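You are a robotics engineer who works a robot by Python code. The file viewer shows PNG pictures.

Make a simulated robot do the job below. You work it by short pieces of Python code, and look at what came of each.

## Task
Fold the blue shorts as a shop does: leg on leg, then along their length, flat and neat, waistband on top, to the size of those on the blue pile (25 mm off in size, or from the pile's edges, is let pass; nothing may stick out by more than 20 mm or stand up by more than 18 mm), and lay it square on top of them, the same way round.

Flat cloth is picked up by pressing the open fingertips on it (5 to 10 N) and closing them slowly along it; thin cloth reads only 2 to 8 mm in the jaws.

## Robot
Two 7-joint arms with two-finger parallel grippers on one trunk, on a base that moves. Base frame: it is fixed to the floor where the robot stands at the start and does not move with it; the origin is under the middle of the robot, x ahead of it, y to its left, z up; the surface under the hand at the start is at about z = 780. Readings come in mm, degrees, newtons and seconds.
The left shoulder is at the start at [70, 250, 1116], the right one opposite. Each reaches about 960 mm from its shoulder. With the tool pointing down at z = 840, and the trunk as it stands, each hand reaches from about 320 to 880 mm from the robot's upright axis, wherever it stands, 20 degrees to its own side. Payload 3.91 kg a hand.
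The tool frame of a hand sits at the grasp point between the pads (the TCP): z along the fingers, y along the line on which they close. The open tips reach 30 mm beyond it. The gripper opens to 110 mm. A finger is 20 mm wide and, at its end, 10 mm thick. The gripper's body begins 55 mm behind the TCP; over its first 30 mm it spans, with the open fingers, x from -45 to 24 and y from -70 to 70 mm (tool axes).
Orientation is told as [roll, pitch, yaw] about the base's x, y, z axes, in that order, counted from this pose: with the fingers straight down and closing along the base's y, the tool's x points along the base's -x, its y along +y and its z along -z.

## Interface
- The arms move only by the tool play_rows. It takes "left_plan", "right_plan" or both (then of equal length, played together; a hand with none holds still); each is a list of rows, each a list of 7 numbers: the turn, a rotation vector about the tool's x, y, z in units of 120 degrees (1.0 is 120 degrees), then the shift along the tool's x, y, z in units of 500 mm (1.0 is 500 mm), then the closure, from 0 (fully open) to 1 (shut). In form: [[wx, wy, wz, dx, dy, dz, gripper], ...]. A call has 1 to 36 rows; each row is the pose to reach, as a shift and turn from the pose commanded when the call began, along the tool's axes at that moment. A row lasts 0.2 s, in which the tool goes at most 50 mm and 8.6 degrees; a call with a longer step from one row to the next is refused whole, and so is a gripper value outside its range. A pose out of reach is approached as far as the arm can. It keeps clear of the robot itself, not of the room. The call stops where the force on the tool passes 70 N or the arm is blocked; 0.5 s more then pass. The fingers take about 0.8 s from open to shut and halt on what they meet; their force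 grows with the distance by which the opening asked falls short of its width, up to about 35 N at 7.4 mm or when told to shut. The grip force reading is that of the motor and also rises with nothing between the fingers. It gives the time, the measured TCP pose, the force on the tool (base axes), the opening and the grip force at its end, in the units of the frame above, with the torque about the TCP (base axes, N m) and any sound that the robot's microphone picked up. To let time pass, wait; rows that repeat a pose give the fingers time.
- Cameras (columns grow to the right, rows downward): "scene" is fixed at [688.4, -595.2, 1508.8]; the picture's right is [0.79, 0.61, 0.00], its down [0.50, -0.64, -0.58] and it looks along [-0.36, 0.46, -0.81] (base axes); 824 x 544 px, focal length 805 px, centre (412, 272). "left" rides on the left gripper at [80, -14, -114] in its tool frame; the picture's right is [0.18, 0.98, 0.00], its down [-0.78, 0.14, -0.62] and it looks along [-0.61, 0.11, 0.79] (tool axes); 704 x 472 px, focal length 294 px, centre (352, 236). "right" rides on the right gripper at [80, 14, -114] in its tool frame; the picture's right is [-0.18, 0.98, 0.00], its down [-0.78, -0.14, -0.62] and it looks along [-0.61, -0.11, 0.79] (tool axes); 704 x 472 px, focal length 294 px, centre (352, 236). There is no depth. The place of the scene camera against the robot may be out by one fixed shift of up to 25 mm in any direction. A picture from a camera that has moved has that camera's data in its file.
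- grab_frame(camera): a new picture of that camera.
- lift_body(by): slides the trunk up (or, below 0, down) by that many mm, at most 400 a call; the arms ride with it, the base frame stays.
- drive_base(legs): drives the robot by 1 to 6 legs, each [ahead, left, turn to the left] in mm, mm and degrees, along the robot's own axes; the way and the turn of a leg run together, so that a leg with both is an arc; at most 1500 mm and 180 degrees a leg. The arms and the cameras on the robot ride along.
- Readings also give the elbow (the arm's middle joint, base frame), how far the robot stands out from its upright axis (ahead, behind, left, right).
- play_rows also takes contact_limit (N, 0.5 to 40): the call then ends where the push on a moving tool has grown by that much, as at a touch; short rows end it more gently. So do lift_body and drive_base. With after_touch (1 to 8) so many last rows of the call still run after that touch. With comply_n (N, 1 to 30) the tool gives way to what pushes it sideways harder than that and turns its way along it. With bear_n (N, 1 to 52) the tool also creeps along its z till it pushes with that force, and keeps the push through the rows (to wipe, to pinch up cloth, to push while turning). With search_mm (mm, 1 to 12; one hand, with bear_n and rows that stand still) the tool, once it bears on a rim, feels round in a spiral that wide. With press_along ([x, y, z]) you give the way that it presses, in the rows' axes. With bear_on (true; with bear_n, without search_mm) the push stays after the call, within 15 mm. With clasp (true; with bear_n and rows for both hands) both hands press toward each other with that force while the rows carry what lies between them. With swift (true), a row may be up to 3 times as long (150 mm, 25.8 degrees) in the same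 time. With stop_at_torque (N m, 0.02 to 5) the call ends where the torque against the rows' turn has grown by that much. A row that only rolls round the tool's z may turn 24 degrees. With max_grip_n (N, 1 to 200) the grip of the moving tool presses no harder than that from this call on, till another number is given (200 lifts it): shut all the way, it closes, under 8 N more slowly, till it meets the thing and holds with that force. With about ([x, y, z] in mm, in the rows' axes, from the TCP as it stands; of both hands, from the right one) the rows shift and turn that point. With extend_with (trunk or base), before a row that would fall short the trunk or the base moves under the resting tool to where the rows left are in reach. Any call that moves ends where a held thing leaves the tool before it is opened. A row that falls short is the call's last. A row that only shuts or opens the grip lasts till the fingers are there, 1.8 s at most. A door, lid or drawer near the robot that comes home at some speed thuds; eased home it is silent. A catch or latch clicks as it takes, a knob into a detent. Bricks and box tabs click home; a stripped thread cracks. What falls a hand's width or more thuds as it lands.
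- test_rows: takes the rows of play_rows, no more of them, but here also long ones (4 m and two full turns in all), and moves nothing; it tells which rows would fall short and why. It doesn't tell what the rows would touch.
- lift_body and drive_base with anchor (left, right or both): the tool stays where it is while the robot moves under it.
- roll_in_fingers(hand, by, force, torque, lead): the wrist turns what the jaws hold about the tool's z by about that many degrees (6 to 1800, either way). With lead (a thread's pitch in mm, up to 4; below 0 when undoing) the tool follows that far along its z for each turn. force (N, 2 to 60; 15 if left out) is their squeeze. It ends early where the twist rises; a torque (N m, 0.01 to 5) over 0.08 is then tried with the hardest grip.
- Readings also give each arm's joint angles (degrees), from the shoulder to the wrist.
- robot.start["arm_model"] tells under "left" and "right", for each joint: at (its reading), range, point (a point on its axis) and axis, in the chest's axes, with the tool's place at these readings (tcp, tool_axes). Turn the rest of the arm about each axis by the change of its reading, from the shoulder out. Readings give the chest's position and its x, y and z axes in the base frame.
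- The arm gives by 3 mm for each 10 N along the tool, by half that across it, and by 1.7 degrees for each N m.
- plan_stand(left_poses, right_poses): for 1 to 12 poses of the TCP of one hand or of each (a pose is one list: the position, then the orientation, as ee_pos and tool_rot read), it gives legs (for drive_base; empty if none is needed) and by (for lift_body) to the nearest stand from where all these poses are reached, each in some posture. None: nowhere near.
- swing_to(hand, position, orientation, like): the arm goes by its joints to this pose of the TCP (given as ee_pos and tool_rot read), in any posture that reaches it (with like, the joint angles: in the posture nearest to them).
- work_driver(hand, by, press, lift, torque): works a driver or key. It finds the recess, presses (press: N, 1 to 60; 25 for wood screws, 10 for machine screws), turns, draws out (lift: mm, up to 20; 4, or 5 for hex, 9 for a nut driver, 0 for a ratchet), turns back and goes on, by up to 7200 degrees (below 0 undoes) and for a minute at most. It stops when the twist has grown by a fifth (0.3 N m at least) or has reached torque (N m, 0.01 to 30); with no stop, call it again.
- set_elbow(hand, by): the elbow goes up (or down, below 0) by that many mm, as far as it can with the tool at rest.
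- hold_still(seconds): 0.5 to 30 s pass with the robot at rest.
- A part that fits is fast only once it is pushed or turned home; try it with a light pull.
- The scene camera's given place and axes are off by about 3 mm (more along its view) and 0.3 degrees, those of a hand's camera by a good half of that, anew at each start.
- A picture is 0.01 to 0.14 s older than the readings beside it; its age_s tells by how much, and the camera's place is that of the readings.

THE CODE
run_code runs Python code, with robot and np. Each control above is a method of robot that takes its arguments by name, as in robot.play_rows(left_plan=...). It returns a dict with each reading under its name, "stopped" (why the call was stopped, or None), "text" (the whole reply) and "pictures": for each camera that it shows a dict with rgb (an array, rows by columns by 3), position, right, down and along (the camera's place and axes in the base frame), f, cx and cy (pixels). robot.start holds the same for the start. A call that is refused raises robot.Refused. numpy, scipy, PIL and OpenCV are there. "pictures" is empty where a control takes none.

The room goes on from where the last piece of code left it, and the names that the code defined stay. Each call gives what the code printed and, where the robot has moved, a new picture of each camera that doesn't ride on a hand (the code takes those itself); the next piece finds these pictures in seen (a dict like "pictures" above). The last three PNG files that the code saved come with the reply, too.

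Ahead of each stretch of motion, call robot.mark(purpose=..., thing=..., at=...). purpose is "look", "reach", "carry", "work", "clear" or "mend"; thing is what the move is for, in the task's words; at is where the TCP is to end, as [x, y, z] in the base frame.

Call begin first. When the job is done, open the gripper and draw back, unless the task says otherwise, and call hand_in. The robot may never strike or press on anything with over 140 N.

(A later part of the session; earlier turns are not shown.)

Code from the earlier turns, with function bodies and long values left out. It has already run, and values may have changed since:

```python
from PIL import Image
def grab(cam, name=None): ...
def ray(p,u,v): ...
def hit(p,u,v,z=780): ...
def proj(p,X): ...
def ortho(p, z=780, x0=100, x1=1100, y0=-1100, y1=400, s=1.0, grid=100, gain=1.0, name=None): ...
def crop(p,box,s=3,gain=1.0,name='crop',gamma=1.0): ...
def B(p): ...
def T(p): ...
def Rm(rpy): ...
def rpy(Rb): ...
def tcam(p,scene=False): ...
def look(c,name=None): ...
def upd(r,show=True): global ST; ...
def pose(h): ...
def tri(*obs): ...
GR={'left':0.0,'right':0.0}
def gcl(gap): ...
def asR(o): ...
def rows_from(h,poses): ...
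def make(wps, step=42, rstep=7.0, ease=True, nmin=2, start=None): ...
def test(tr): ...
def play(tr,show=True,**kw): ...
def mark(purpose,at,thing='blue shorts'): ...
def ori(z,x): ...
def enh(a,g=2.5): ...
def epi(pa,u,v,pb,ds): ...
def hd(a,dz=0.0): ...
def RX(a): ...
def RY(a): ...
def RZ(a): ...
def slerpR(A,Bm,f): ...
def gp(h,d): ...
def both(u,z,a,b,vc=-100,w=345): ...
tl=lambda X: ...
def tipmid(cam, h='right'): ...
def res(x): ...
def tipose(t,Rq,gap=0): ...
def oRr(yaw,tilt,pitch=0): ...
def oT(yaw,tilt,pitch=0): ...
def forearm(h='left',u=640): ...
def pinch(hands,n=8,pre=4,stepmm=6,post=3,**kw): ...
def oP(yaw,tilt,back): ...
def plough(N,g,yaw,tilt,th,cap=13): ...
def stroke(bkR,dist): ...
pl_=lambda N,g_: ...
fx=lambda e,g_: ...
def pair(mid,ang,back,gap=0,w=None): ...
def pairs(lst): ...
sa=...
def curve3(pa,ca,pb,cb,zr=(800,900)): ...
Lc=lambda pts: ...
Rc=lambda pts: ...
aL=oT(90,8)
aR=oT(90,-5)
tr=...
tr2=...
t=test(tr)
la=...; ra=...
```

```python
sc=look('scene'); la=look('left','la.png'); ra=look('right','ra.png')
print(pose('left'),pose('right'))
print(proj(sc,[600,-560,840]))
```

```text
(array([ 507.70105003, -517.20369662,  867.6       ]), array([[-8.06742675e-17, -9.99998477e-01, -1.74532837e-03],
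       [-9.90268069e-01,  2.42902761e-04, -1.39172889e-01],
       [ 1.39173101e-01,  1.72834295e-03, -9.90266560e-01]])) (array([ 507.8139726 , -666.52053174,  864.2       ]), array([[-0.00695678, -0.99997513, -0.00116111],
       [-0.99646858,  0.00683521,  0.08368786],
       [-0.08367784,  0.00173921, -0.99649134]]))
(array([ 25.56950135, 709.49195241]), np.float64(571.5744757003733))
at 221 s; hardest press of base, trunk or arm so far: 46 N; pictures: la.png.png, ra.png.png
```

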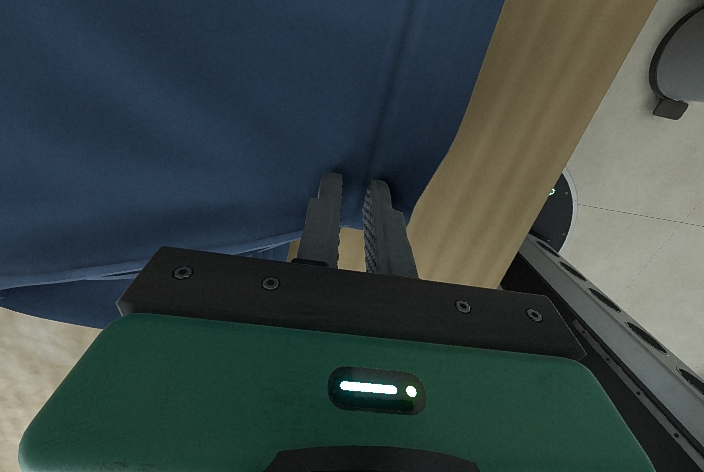

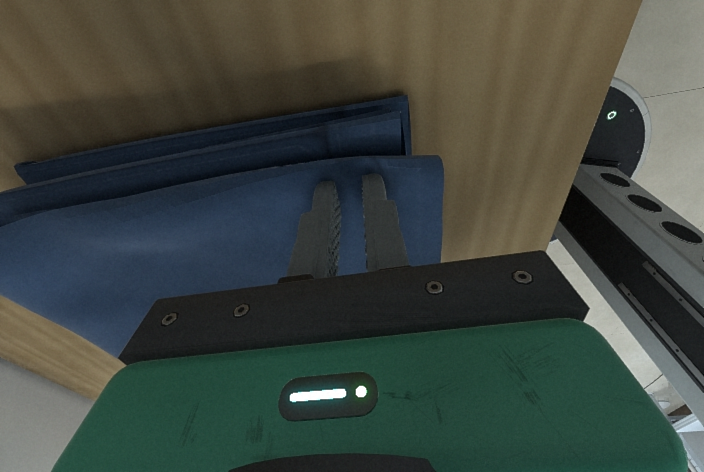

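```python
print(la['position'],ra['position'])
ortho(la,845,400,800,-780,-340,2.0,20,1.6,'o_l')
ortho(ra,845,400,800,-780,-340,2.0,20,1.6,'o_r')
crop(ra,(250,60,520,300),4,1.8,'c_r')
for z in (835,845,855):
    print(z,'R corner',hit(ra,442,156,z).round(),'R edge',hit(ra,442,260,z).round(),'L edge',hit(la,500,5,z).round(),hit(la,455,140,z).round(),hit(la,412,215,z).round())
print('pile corner', hit(ra,408,96,800).round(),hit(ra,408,96,781).round(), hit(ra,401,111,822).round(), hit(ra,411,154,822).round())
```

```text
[ 521.63082372 -579.7219452   990.5       ] [ 492.74702526 -754.73236256  971.        ]
835 R corner [ 459. -676.  835.] R edge [ 457. -597.  835.] L edge [ 460. -613.  835.] [ 459. -557.  835.] [ 469. -511.  835.]
845 R corner [ 461. -682.  845.] R edge [ 460. -608.  845.] L edge [ 464. -611.  845.] [ 463. -558.  845.] [ 473. -516.  845.]
855 R corner [ 464. -688.  855.] R edge [ 462. -620.  855.] L edge [ 468. -609.  855.] [ 467. -560.  855.] [ 476. -520.  855.]
pile corner [ 469. -696.  800.] [ 467. -690.  781.] [ 476. -697.  822.] [ 472. -673.  822.]
at 221 s; hardest press of base, trunk or arm so far: 46 N; pictures: o_l.png, o_r.png, c_r.png
```

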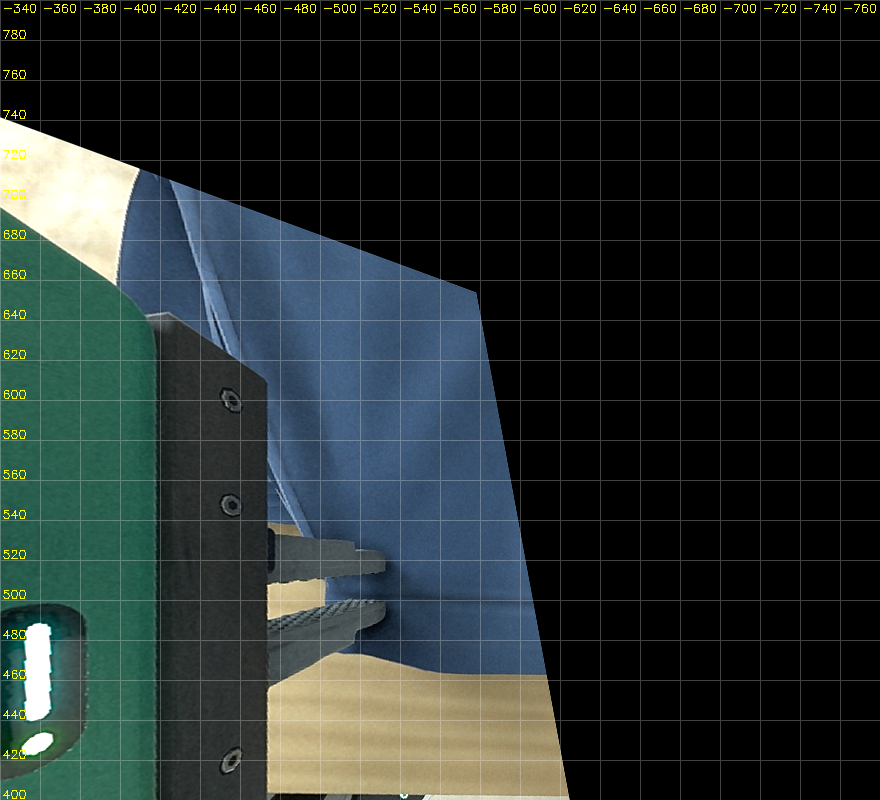

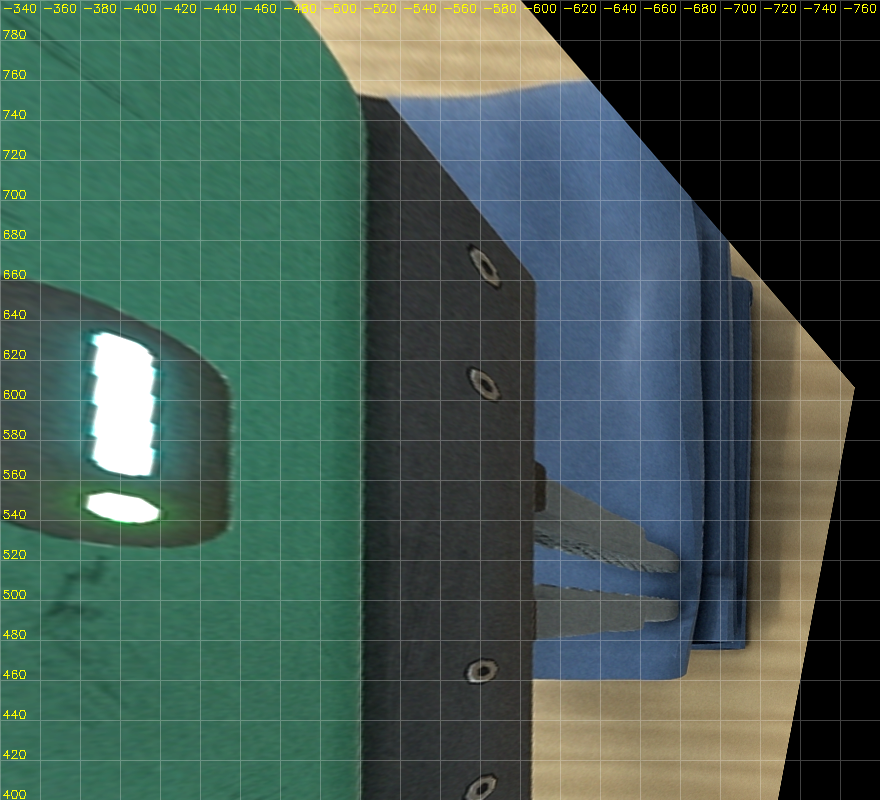

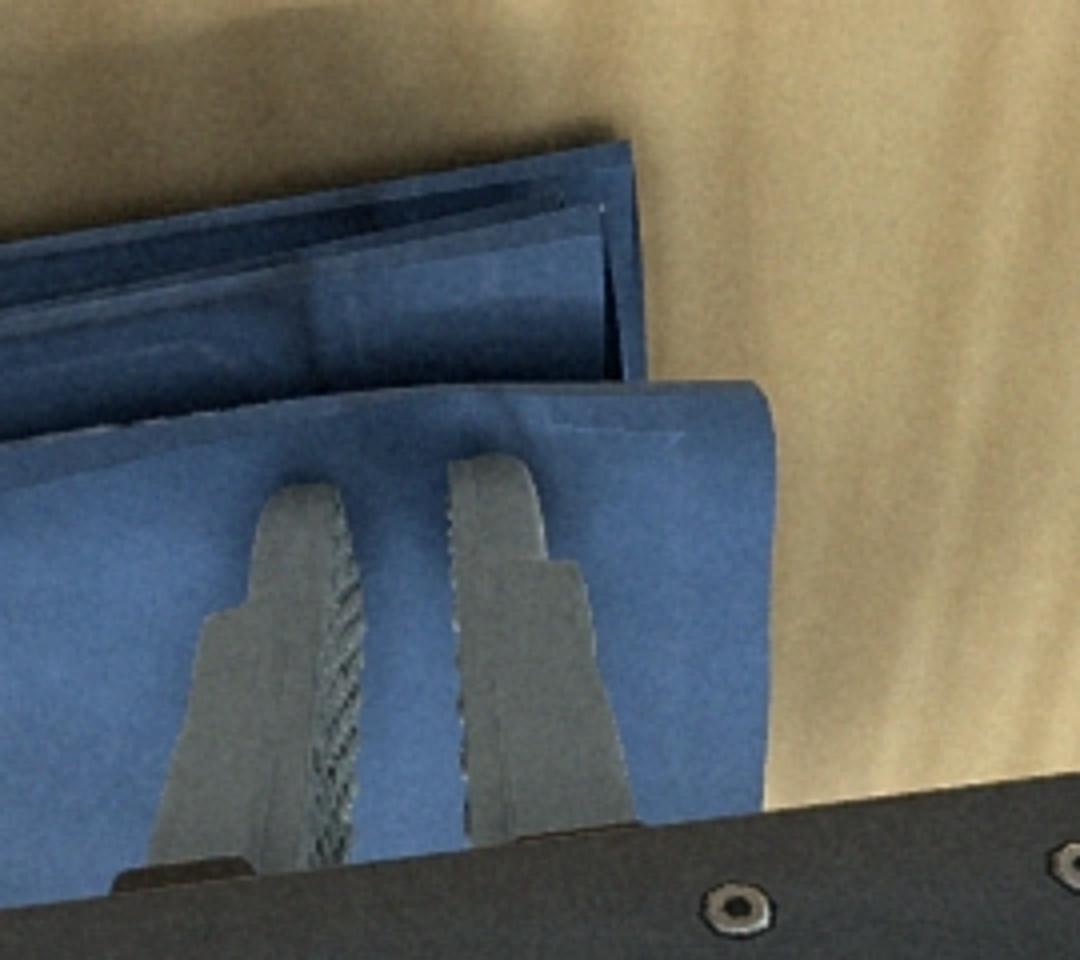

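```python
Image.fromarray(sc['rgb']).save('sc.png')
for q in ([552,-390,822],[750,-430,822],[743,-693,822],[484,-502,822]): print(q,proj(sc,q)[0].round())
crop(sc,(60,384,420,544),3,1.6,'c_s')
```

```text
[552, -390, 822] [213. 524.]
[750, -430, 822] [295. 787.]
[743, -693, 822] [ -96. 1086.]
[484, -502, 822] [ 52. 536.]
at 221 s; hardest press of base, trunk or arm so far: 46 N; pictures: sc.png, c_s.png
```

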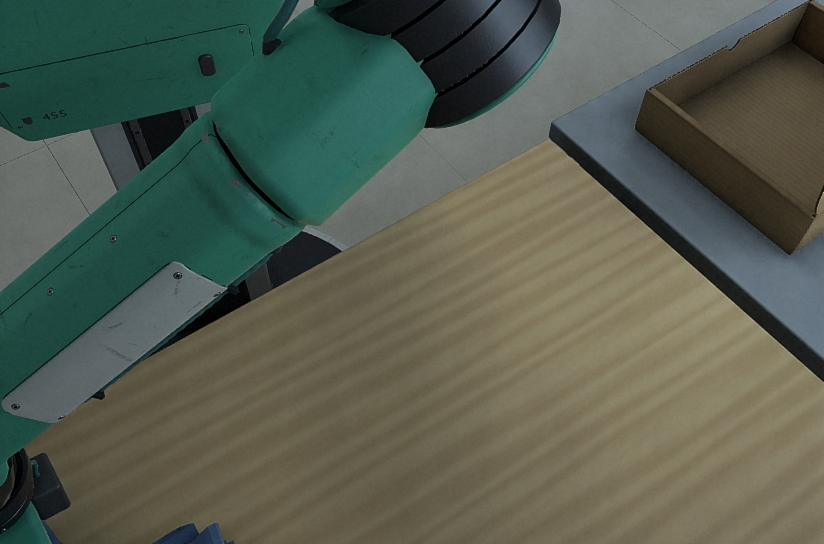

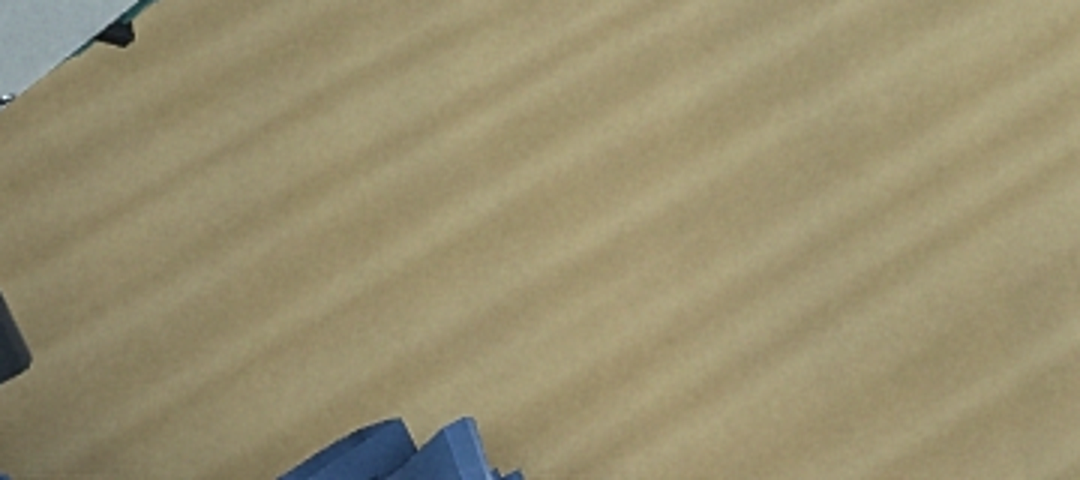

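```python
pl,Rl=pose('left'); pr,Rr_=pose('right')
tl=pl+[10,0,0]; trr=pr+[13,0,0]
mark('work',trr)
tr=make({'left':[(tl,Rl,None)],'right':[(trr,Rr_,None)]},step=5)
r=play(tr)
lb=look('left'); rb=look('right')
ortho(lb,845,400,800,-780,-340,2.0,20,1.6,'o_l')
ortho(rb,845,400,800,-780,-340,2.0,20,1.6,'o_r')
Image.fromarray(np.vstack([lb['rgb'],rb['rgb']])).save('both.png')
```

```text
t 222.0 stopped: None
  left [ 517.1 -516.5  867.8] [ 0.2  8.  90. ] F [-1.  -0.1  0.7] gap 13.8 gf 0.1 j [109, -7, -121, 87, -68, 52, 10] elb [ 547. -164. 1236.]
  right [ 520.8 -666.   864. ] [ 0.3 -4.8 89.6] F [-0.8 -0.4  0.9] gap 13.8 gf 0.0 j [109, 52, -124, 104, -78, 67, 119] elb [ 210. -837. 1188.]
at 222 s; hardest press of base, trunk or arm so far: 46 N; pictures: scene, o_l.png, o_r.png, both.png
```

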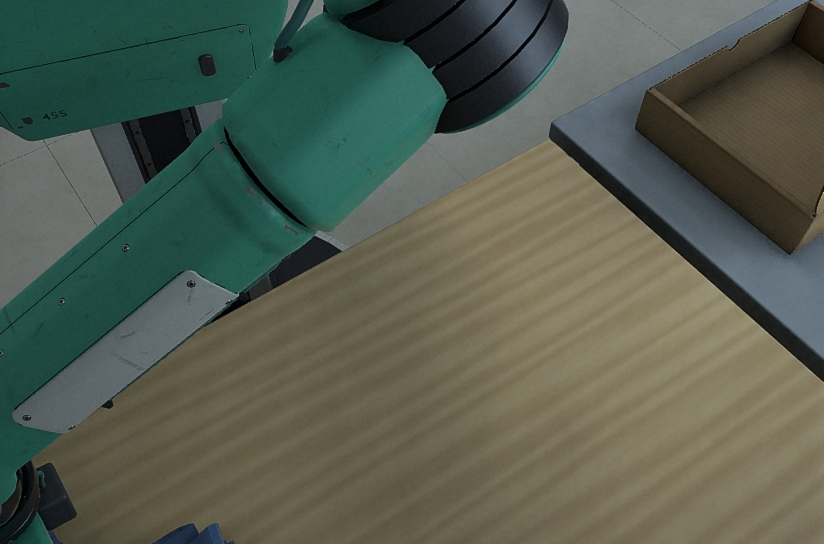

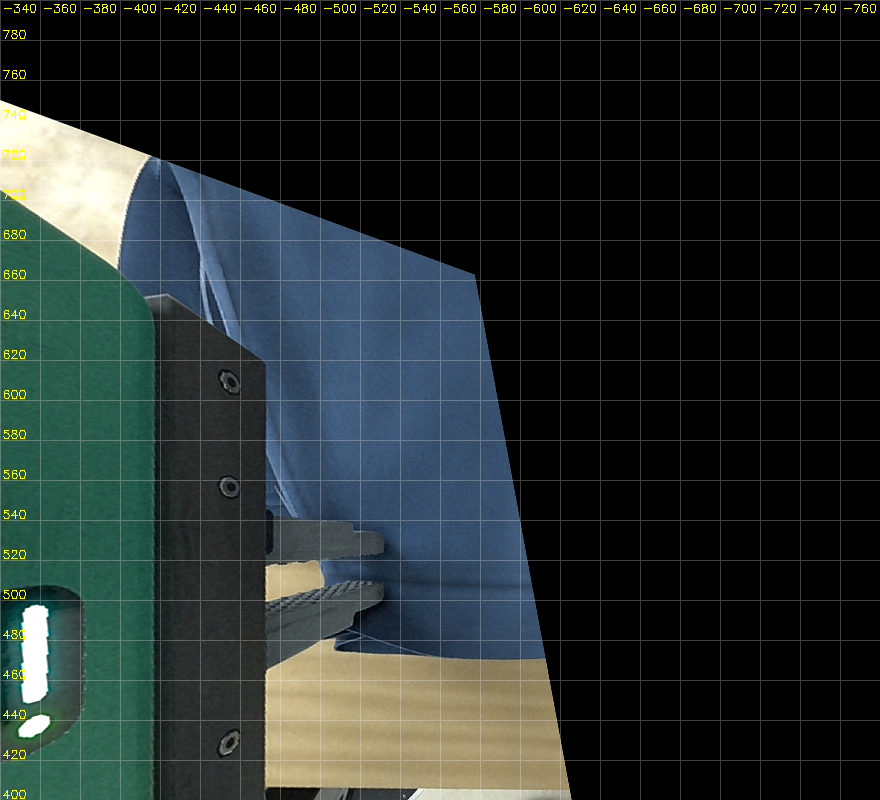

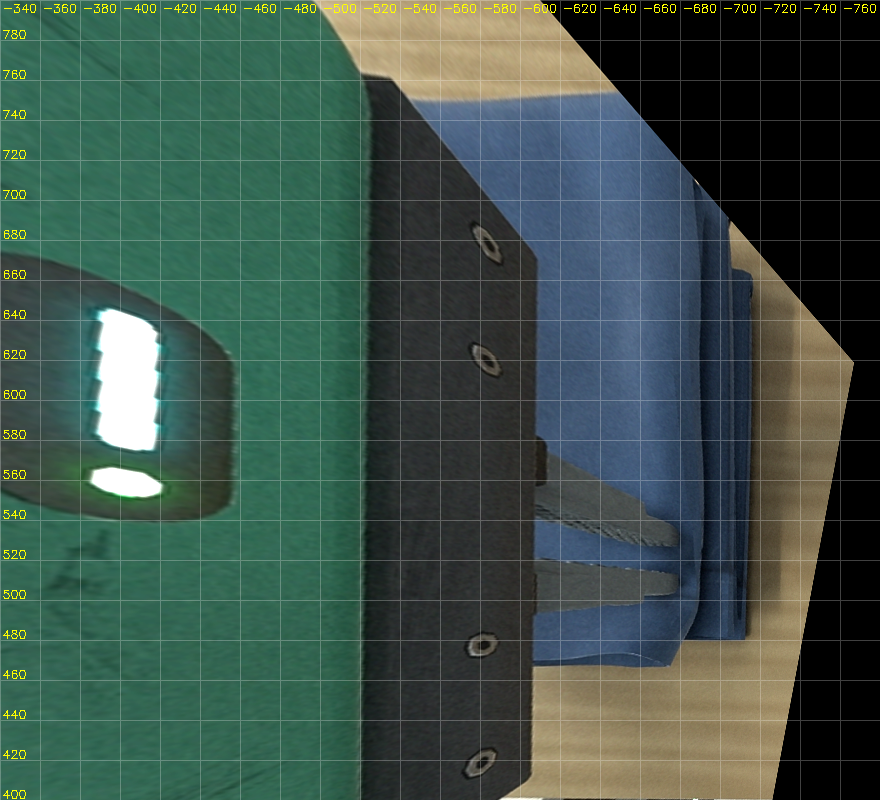

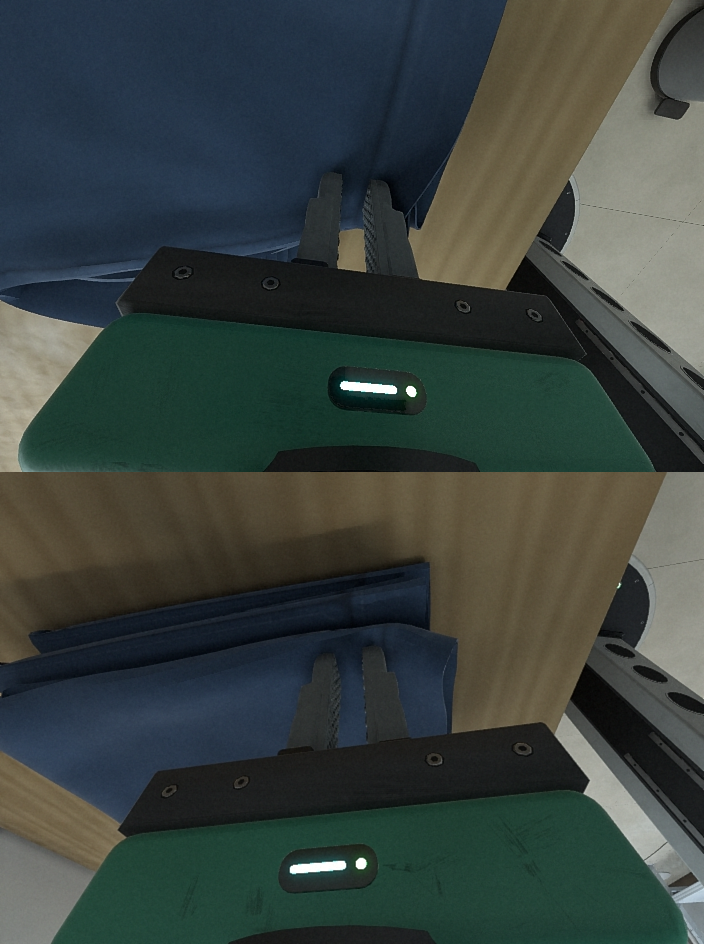

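```python
pl,Rl=pose('left'); pr,Rr_=pose('right')
mark('work',pr-[0,0,6])
tr={'left':[(pl,Rl,GR['left'])]*6,'right':[(pr,Rr_,GR['right'])]*6}
r=play(tr,bear_n=12)
lc=look('left'); rc=look('right')
Image.fromarray(np.vstack([lc['rgb'],rc['rgb']])).save('both.png')
print(gp('left',30),gp('right',30))
```

```text
t 223.6 stopped: None
  left [ 516.9 -517.2  865. ] [ 0.2  7.9 90.1] F [-0.8  2.4 10.7] gap 13.8 gf 0.3 j [109, -7, -121, 87, -68, 52, 10] elb [ 548. -166. 1232.]
  right [ 521.  -665.7  860.8] [ 0.2 -4.5 89.7] F [-2.4 -0.5 13.5] gap 14.0 gf 0.2 j [108, 52, -124, 104, -79, 66, 119] elb [ 212. -836. 1186.]
[ 516.77958074 -521.32078065  835.28489714] [ 520.9423993  -663.37891842  830.89266219]
at 224 s; hardest press of base, trunk or arm so far: 46 N; pictures: scene, both.png
```

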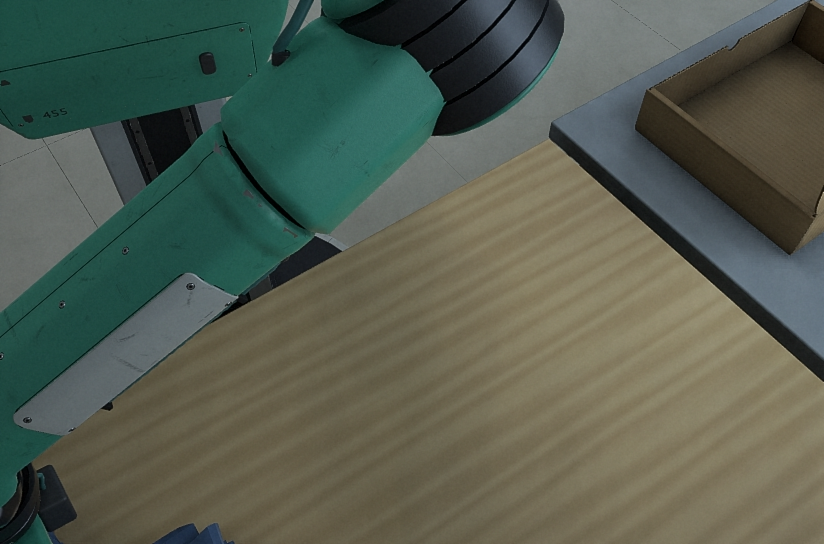

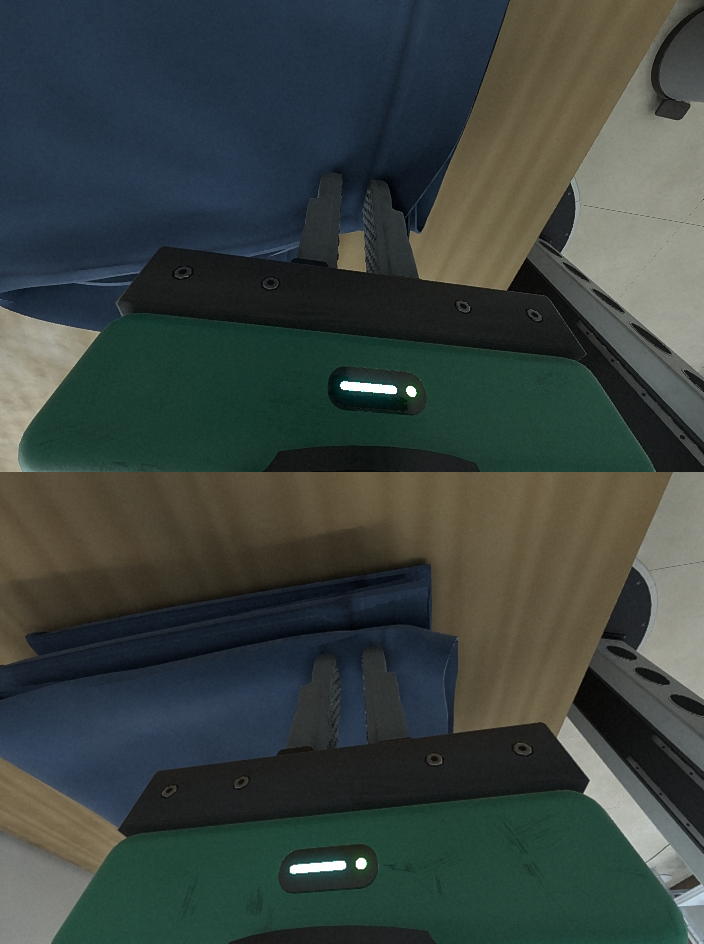

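```python
pl,Rl=pose('left'); pr,Rr_=pose('right')
tr=make({'left':[(pl+[0,0,22],Rl,14),(pl+[-2,12,65],oT(85,6),40),([490,-440,1000],oT(0,0),110)],
         'right':[(pr+[0,0,22],Rr_,14),(pr+[8,-2,70],oT(90,-3),40),([620,-680,1040],oT(90,0),110)]},step=32)
t=test(tr); print(t['text'][:300])
if 'every row' in t['text']:
    mark('clear',[620,-680,1040])
    r=play(tr)
    ld=look('left'); rd=look('right')
    Image.fromarray(np.vstack([ld['rgb'],rd['rgb']])).save('both.png')
    ortho(ld,845,420,820,-760,-320,2.0,20,1.6,'o_l')
    ortho(rd,845,420,820,-760,-320,2.0,20,1.6,'o_r')
```

```text
16 rows: every row is in reach
every row is in reach
t 227.3 stopped: None
  left [ 490.7 -440.5  994.1] [-0.1  0.2  0. ] F [-0.3  0.1 -0.5] gap 108.3 gf 0.0 j [113, 5, -104, 99, -68, 76, -75] elb [ 564.  -84. 1269.]
  right [ 619.1 -680.5 1034.6] [-0.3 -0.3 90.1] F [-0.6 -0.2  0.2] gap 108.3 gf 0.1 j [118, 40, -117, 84, -68, 84, 110] elb [ 261. -789. 1255.]
at 227 s; hardest press of base, trunk or arm so far: 46 N; pictures: scene, both.png, o_l.png, o_r.png
```

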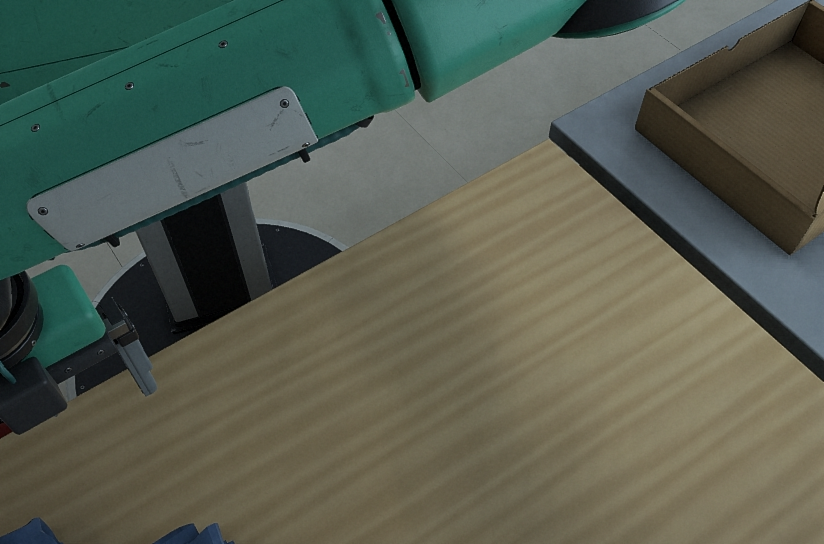

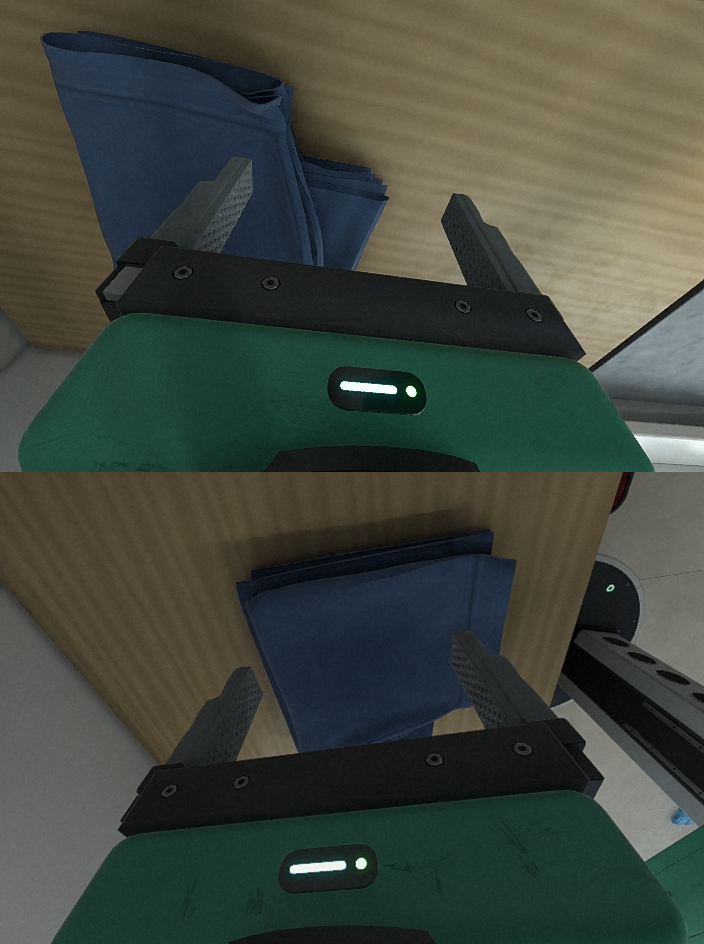

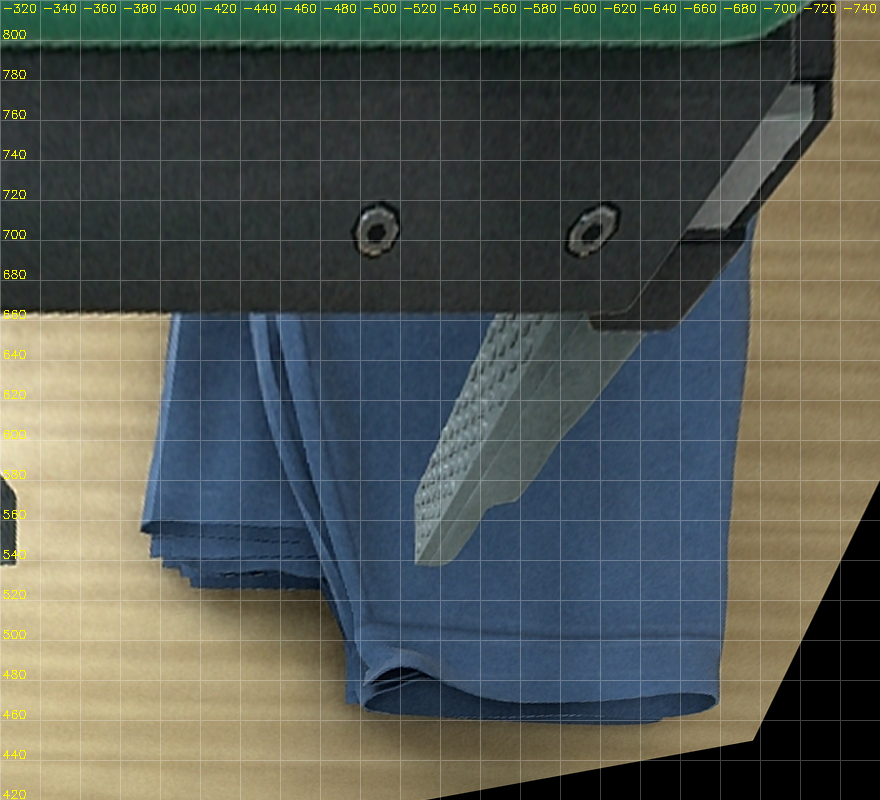

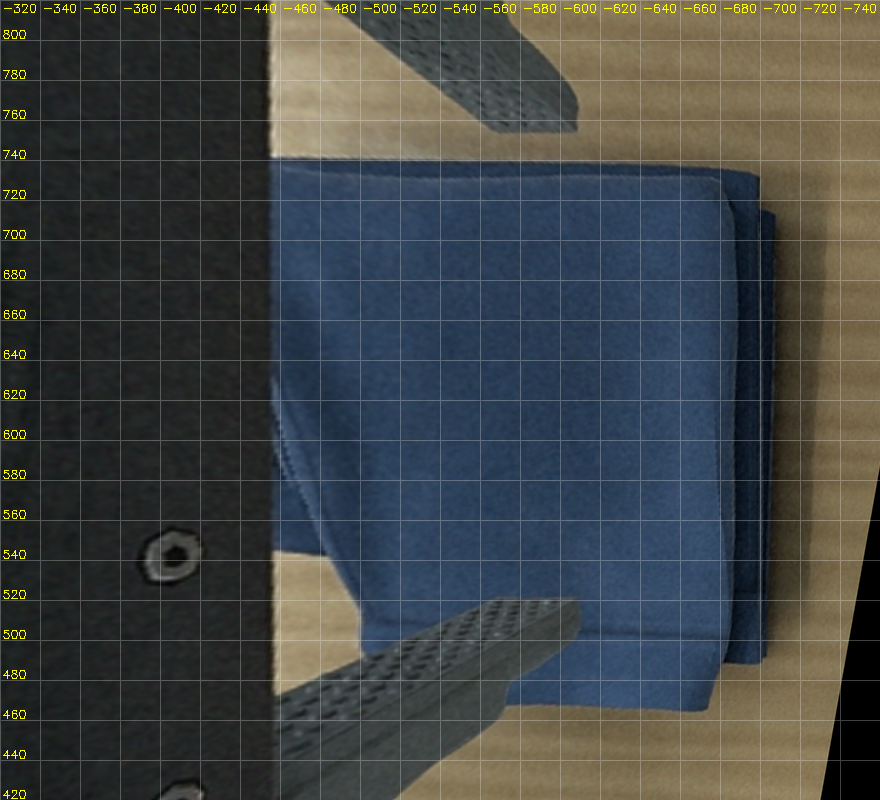

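```python
print(ld['position'],rd['position'])
crop(ld,(20,15,200,135),6,2.0,'c1')
crop(ld,(200,50,340,170),7,2.0,'c2')
crop(rd,(400,40,550,270),5,2.0,'c3')
```

```text
[ 410.72873914 -454.25299432 1107.3       ] [ 603.73990122 -760.44388463 1147.6       ]
at 227 s; hardest press of base, trunk or arm so far: 46 N; pictures: c1.png, c2.png, c3.png
```

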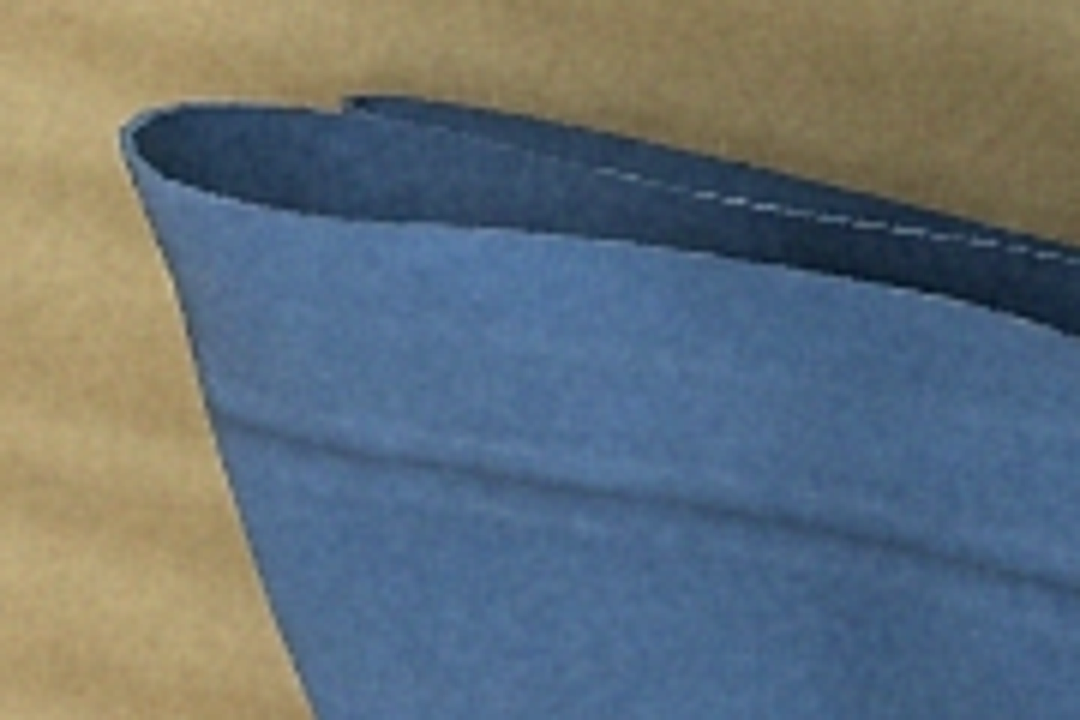

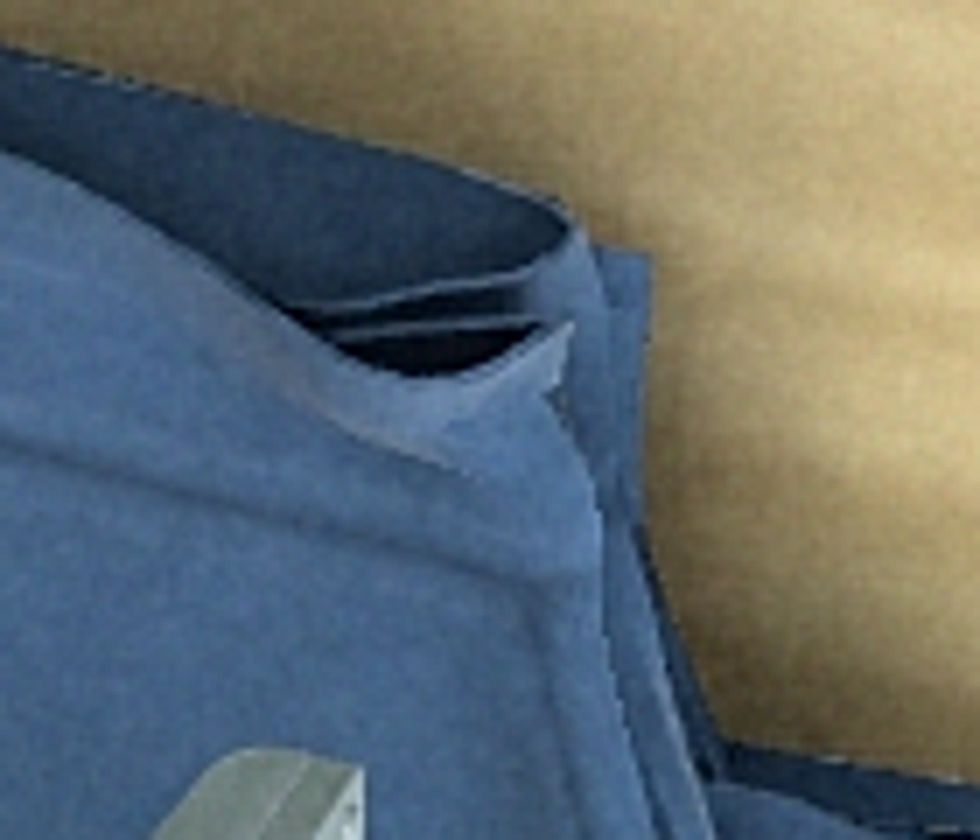

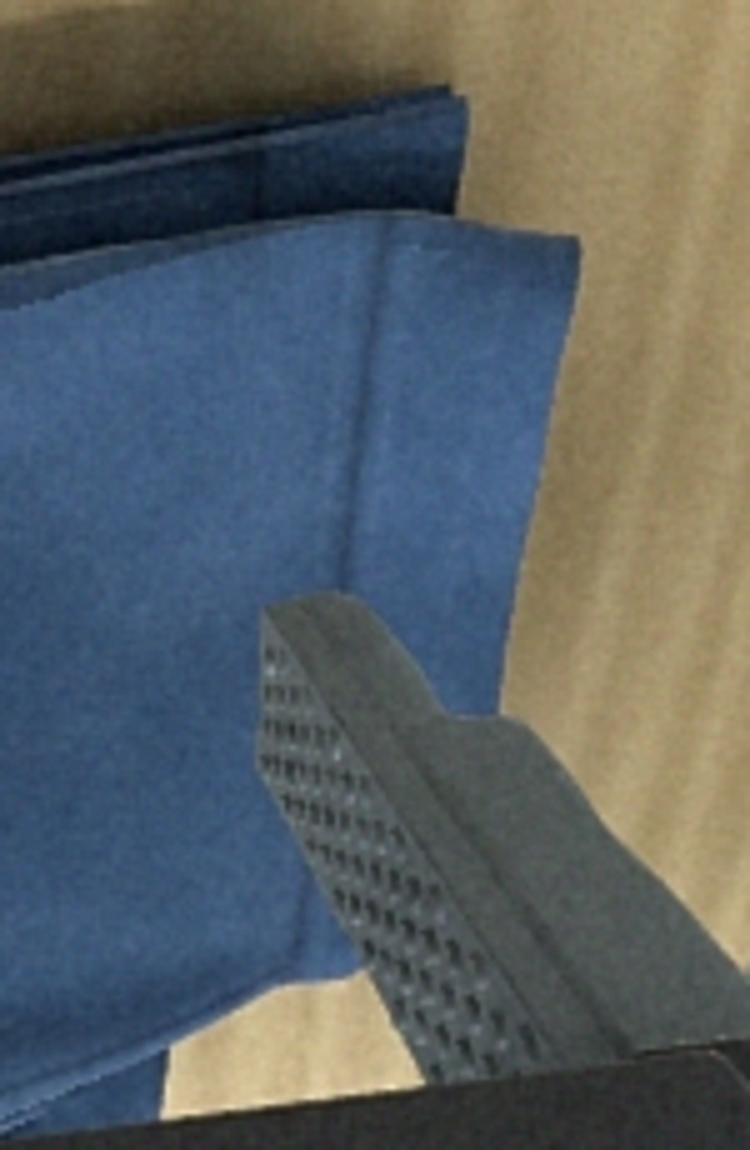

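```python
sd=look('scene')
crop(sd,(0,490,100,544),10,2.0,'c4')
Lw=[(20+x/6-0.5,15+y/6-0.5) for x,y in [(122,135),(135,160),(160,175),(250,203),(400,224),(600,240),(750,262),(900,290),(1080,335)]]
Rw=[(400+x/5-0.5,40+y/5-0.5) for x,y in [(580,238),(575,280),(560,360),(545,440),(528,540),(512,630),(500,710)]]
print(curve3(rd,Rw,ld,Lw))
Ls=[(20+x/6-0.5,15+y/6-0.5) for x,y in [(215,408),(300,435),(400,458),(600,492),(800,530),(1080,585)]]+[(200+x/7-.5,50+y/7-.5) for x,y in [(150,478),(300,522),(450,562),(540,582),(595,578)]]
Rs_=[(400+x/5-0.5,40+y/5-0.5) for x,y in [(388,225),(372,320),(358,450),(345,585),(307,880),(300,940),(290,975)]]
print(curve3(rd,Rs_,ld,Ls))
```

```text
[([468.0, -675.0, 850.0], np.float64(0.5)), ([470.0, -669.0, 855.0], np.float64(0.3)), ([471.0, -655.0, 856.0], np.float64(0.0)), ([470.0, -639.0, 854.0], np.float64(0.3)), ([469.0, -617.0, 850.0], np.float64(0.3)), ([469.0, -595.0, 848.0], np.float64(0.1)), ([469.0, -576.0, 848.0], np.float64(0.2))]
[([500.0, -681.0, 844.0], np.float64(0.2)), ([502.0, -665.0, 844.0], np.float64(0.1)), ([503.0, -639.0, 843.0], np.float64(0.1)), ([503.0, -610.0, 842.0], np.float64(0.3)), ([508.0, -532.0, 843.0], np.float64(0.2)), ([509.0, -514.0, 844.0], np.float64(0.2)), ([509.0, -498.0, 839.0], np.float64(0.3))]
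at 227 s; hardest press of base, trunk or arm so far: 46 N; pictures: c4.png
```

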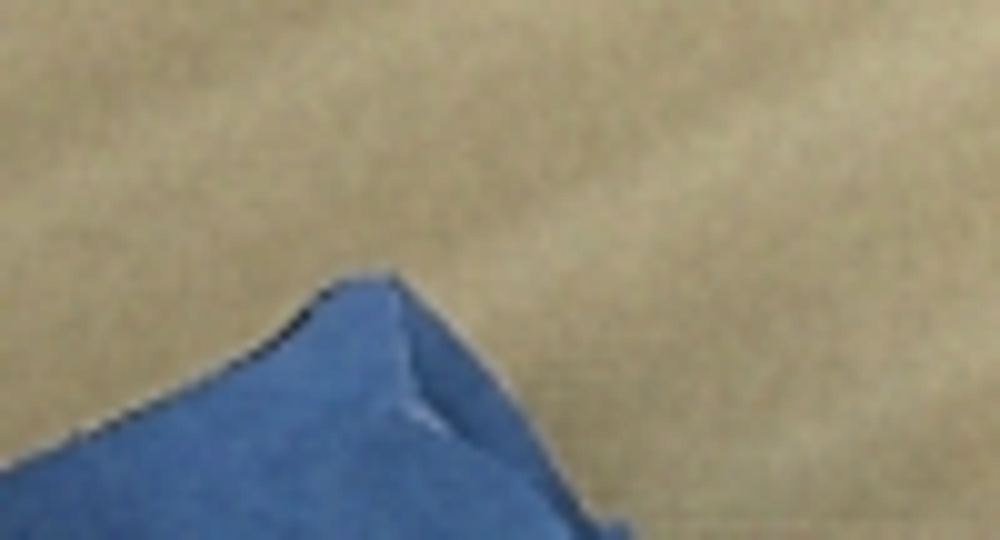

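```python
print(tri((ld,281.2,95.5),(sd,38.7,516.8)))
Lc=[(200+x/7-.5,50+y/7-.5) for x,y in [(572,322),(530,340),(480,367),(420,378),(360,362),(300,322),(230,275),(150,228),(70,180),(0,150)]]
Sc=[(x/10-.5,490+y/10-.5) for x,y in [(392,273),(360,276),(330,288),(300,322),(270,350),(200,385),(100,430),(0,472)]]
for q in curve3(sd,Sc,ld,Lc,(820,910)): print(q)
print('hem',tri((ld,388,198),(sd,216,523)))
crop(rd,(225,60,345,200),7,2.0,'c3')
crop(ld,(270,90,400,280),5,2.0,'c2')
crop(sd,(140,505,250,544),10,2.0,'c4')
```

```text
(array([ 476.3, -500.6,  848.7]), [[0.3, 0.1], [-0.3, 0.1]])
([476.0, -500.0, 848.0], np.float64(0.6))
([477.0, -502.0, 852.0], np.float64(0.0))
([477.0, -504.0, 853.0], np.float64(0.2))
([479.0, -507.0, 854.0], np.float64(0.1))
([481.0, -509.0, 856.0], np.float64(0.1))
([482.0, -514.0, 860.0], np.float64(0.2))
([482.0, -521.0, 861.0], np.float64(0.1))
([479.0, -529.0, 859.0], np.float64(0.2))
hem (array([ 559.4, -388.3,  838.2]), [[0.5, 0.0], [-0.5, 0.5]])
at 227 s; hardest press of base, trunk or arm so far: 46 N; pictures: c3.png, c2.png, c4.png
```

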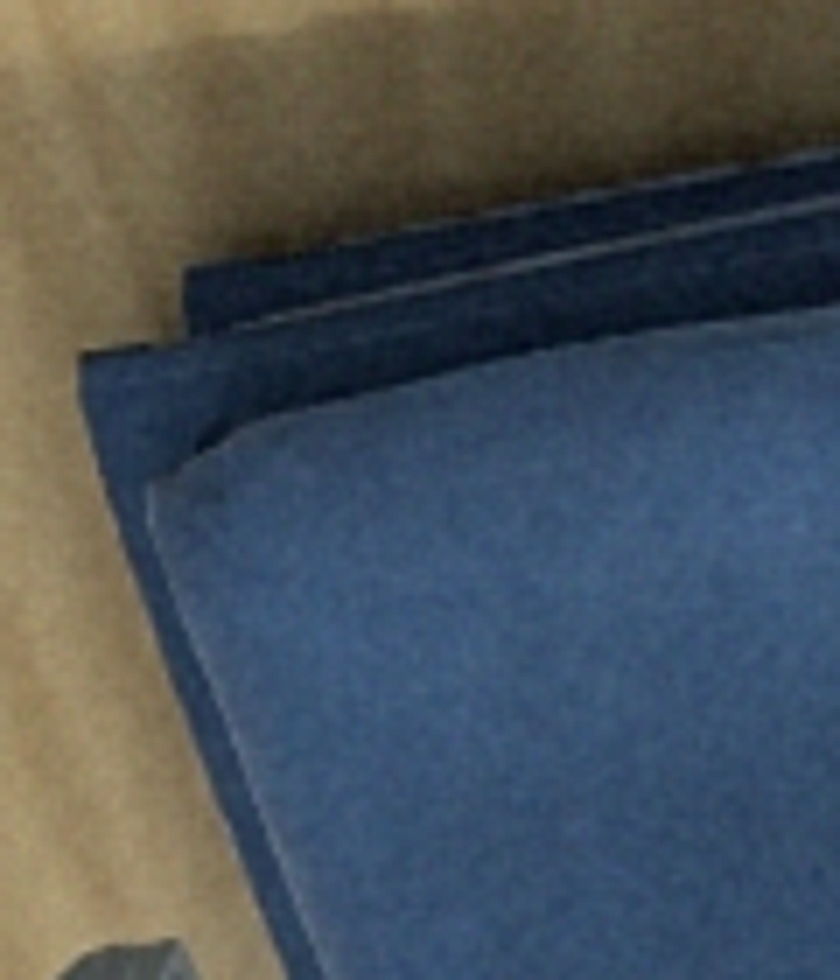

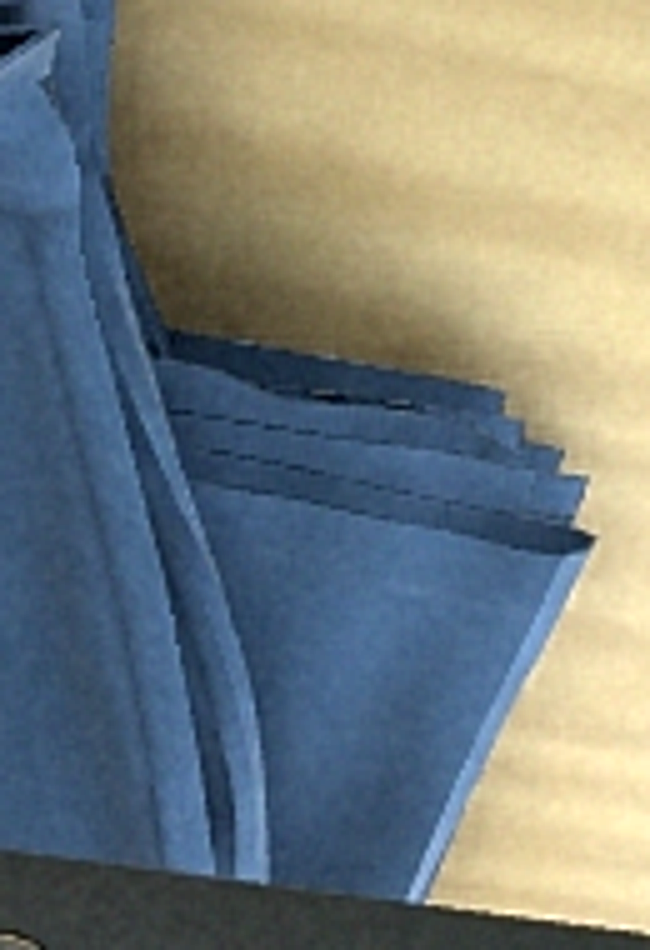

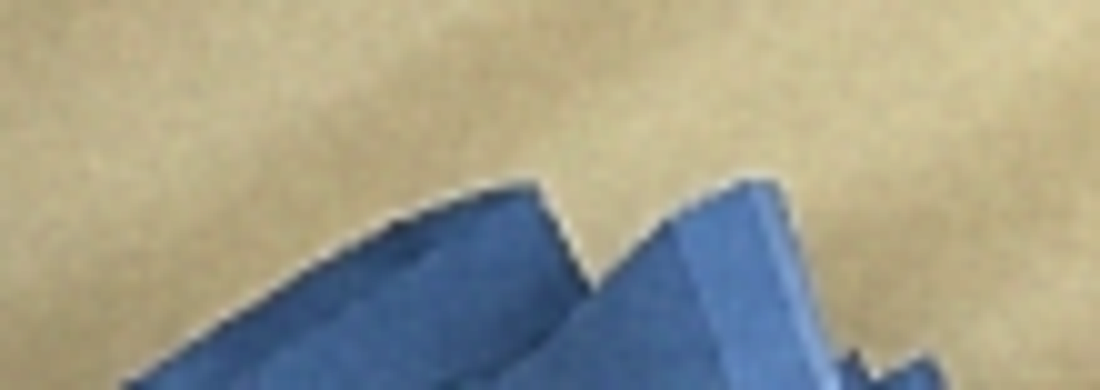

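```python
Rq=oT(0,0)
w=[tipose([493,-505,905],Rq,20),tipose([493,-522,868],Rq,6),tipose([492,-522,859],Rq,6)]
tr1=make({'left':w},step=36)
st={'left':tr1['left'][-1]}
tr2=make({'left':[tipose([488,-519,848],Rq,6),tipose([486,-516,838],Rq,6)]},step=7,start=st)
tr={'left':tr1['left']+tr2['left']}
t=test(tr); print(t['text'][:200])
if 'every row' in t['text']:
    mark('work',tr['left'][-1][0])
    r=play(tr)
    print(gp('left',30))
    le=look('left'); re_=look('right')
    Image.fromarray(np.vstack([le['rgb'],re_['rgb']])).save('both.png')
    crop(le,(230,80,480,290),4,1.8,'c1')
```

```text
11 rows: every row is in reach
every row is in reach
t 229.7 stopped: None
  left [ 486.5 -516.   868.3] [-0.1 -0.3 -0.1] F [-0.1 -0.1  1. ] gap 5.9 gf 0.1 j [102, -7, -111, 86, -76, 69, -74] elb [ 555. -173. 1191.]
  right [ 618.9 -680.3 1034.6] [-0.3 -0.3 90.1] F [-0.5 -0.1  0. ] gap 108.3 gf 0.1 j [118, 40, -117, 84, -68, 84, 110] elb [ 261. -789. 1254.]
[ 486.6367319  -516.03313535  838.30045692]
at 230 s; hardest press of base, trunk or arm so far: 46 N; pictures: scene, both.png, c1.png
```

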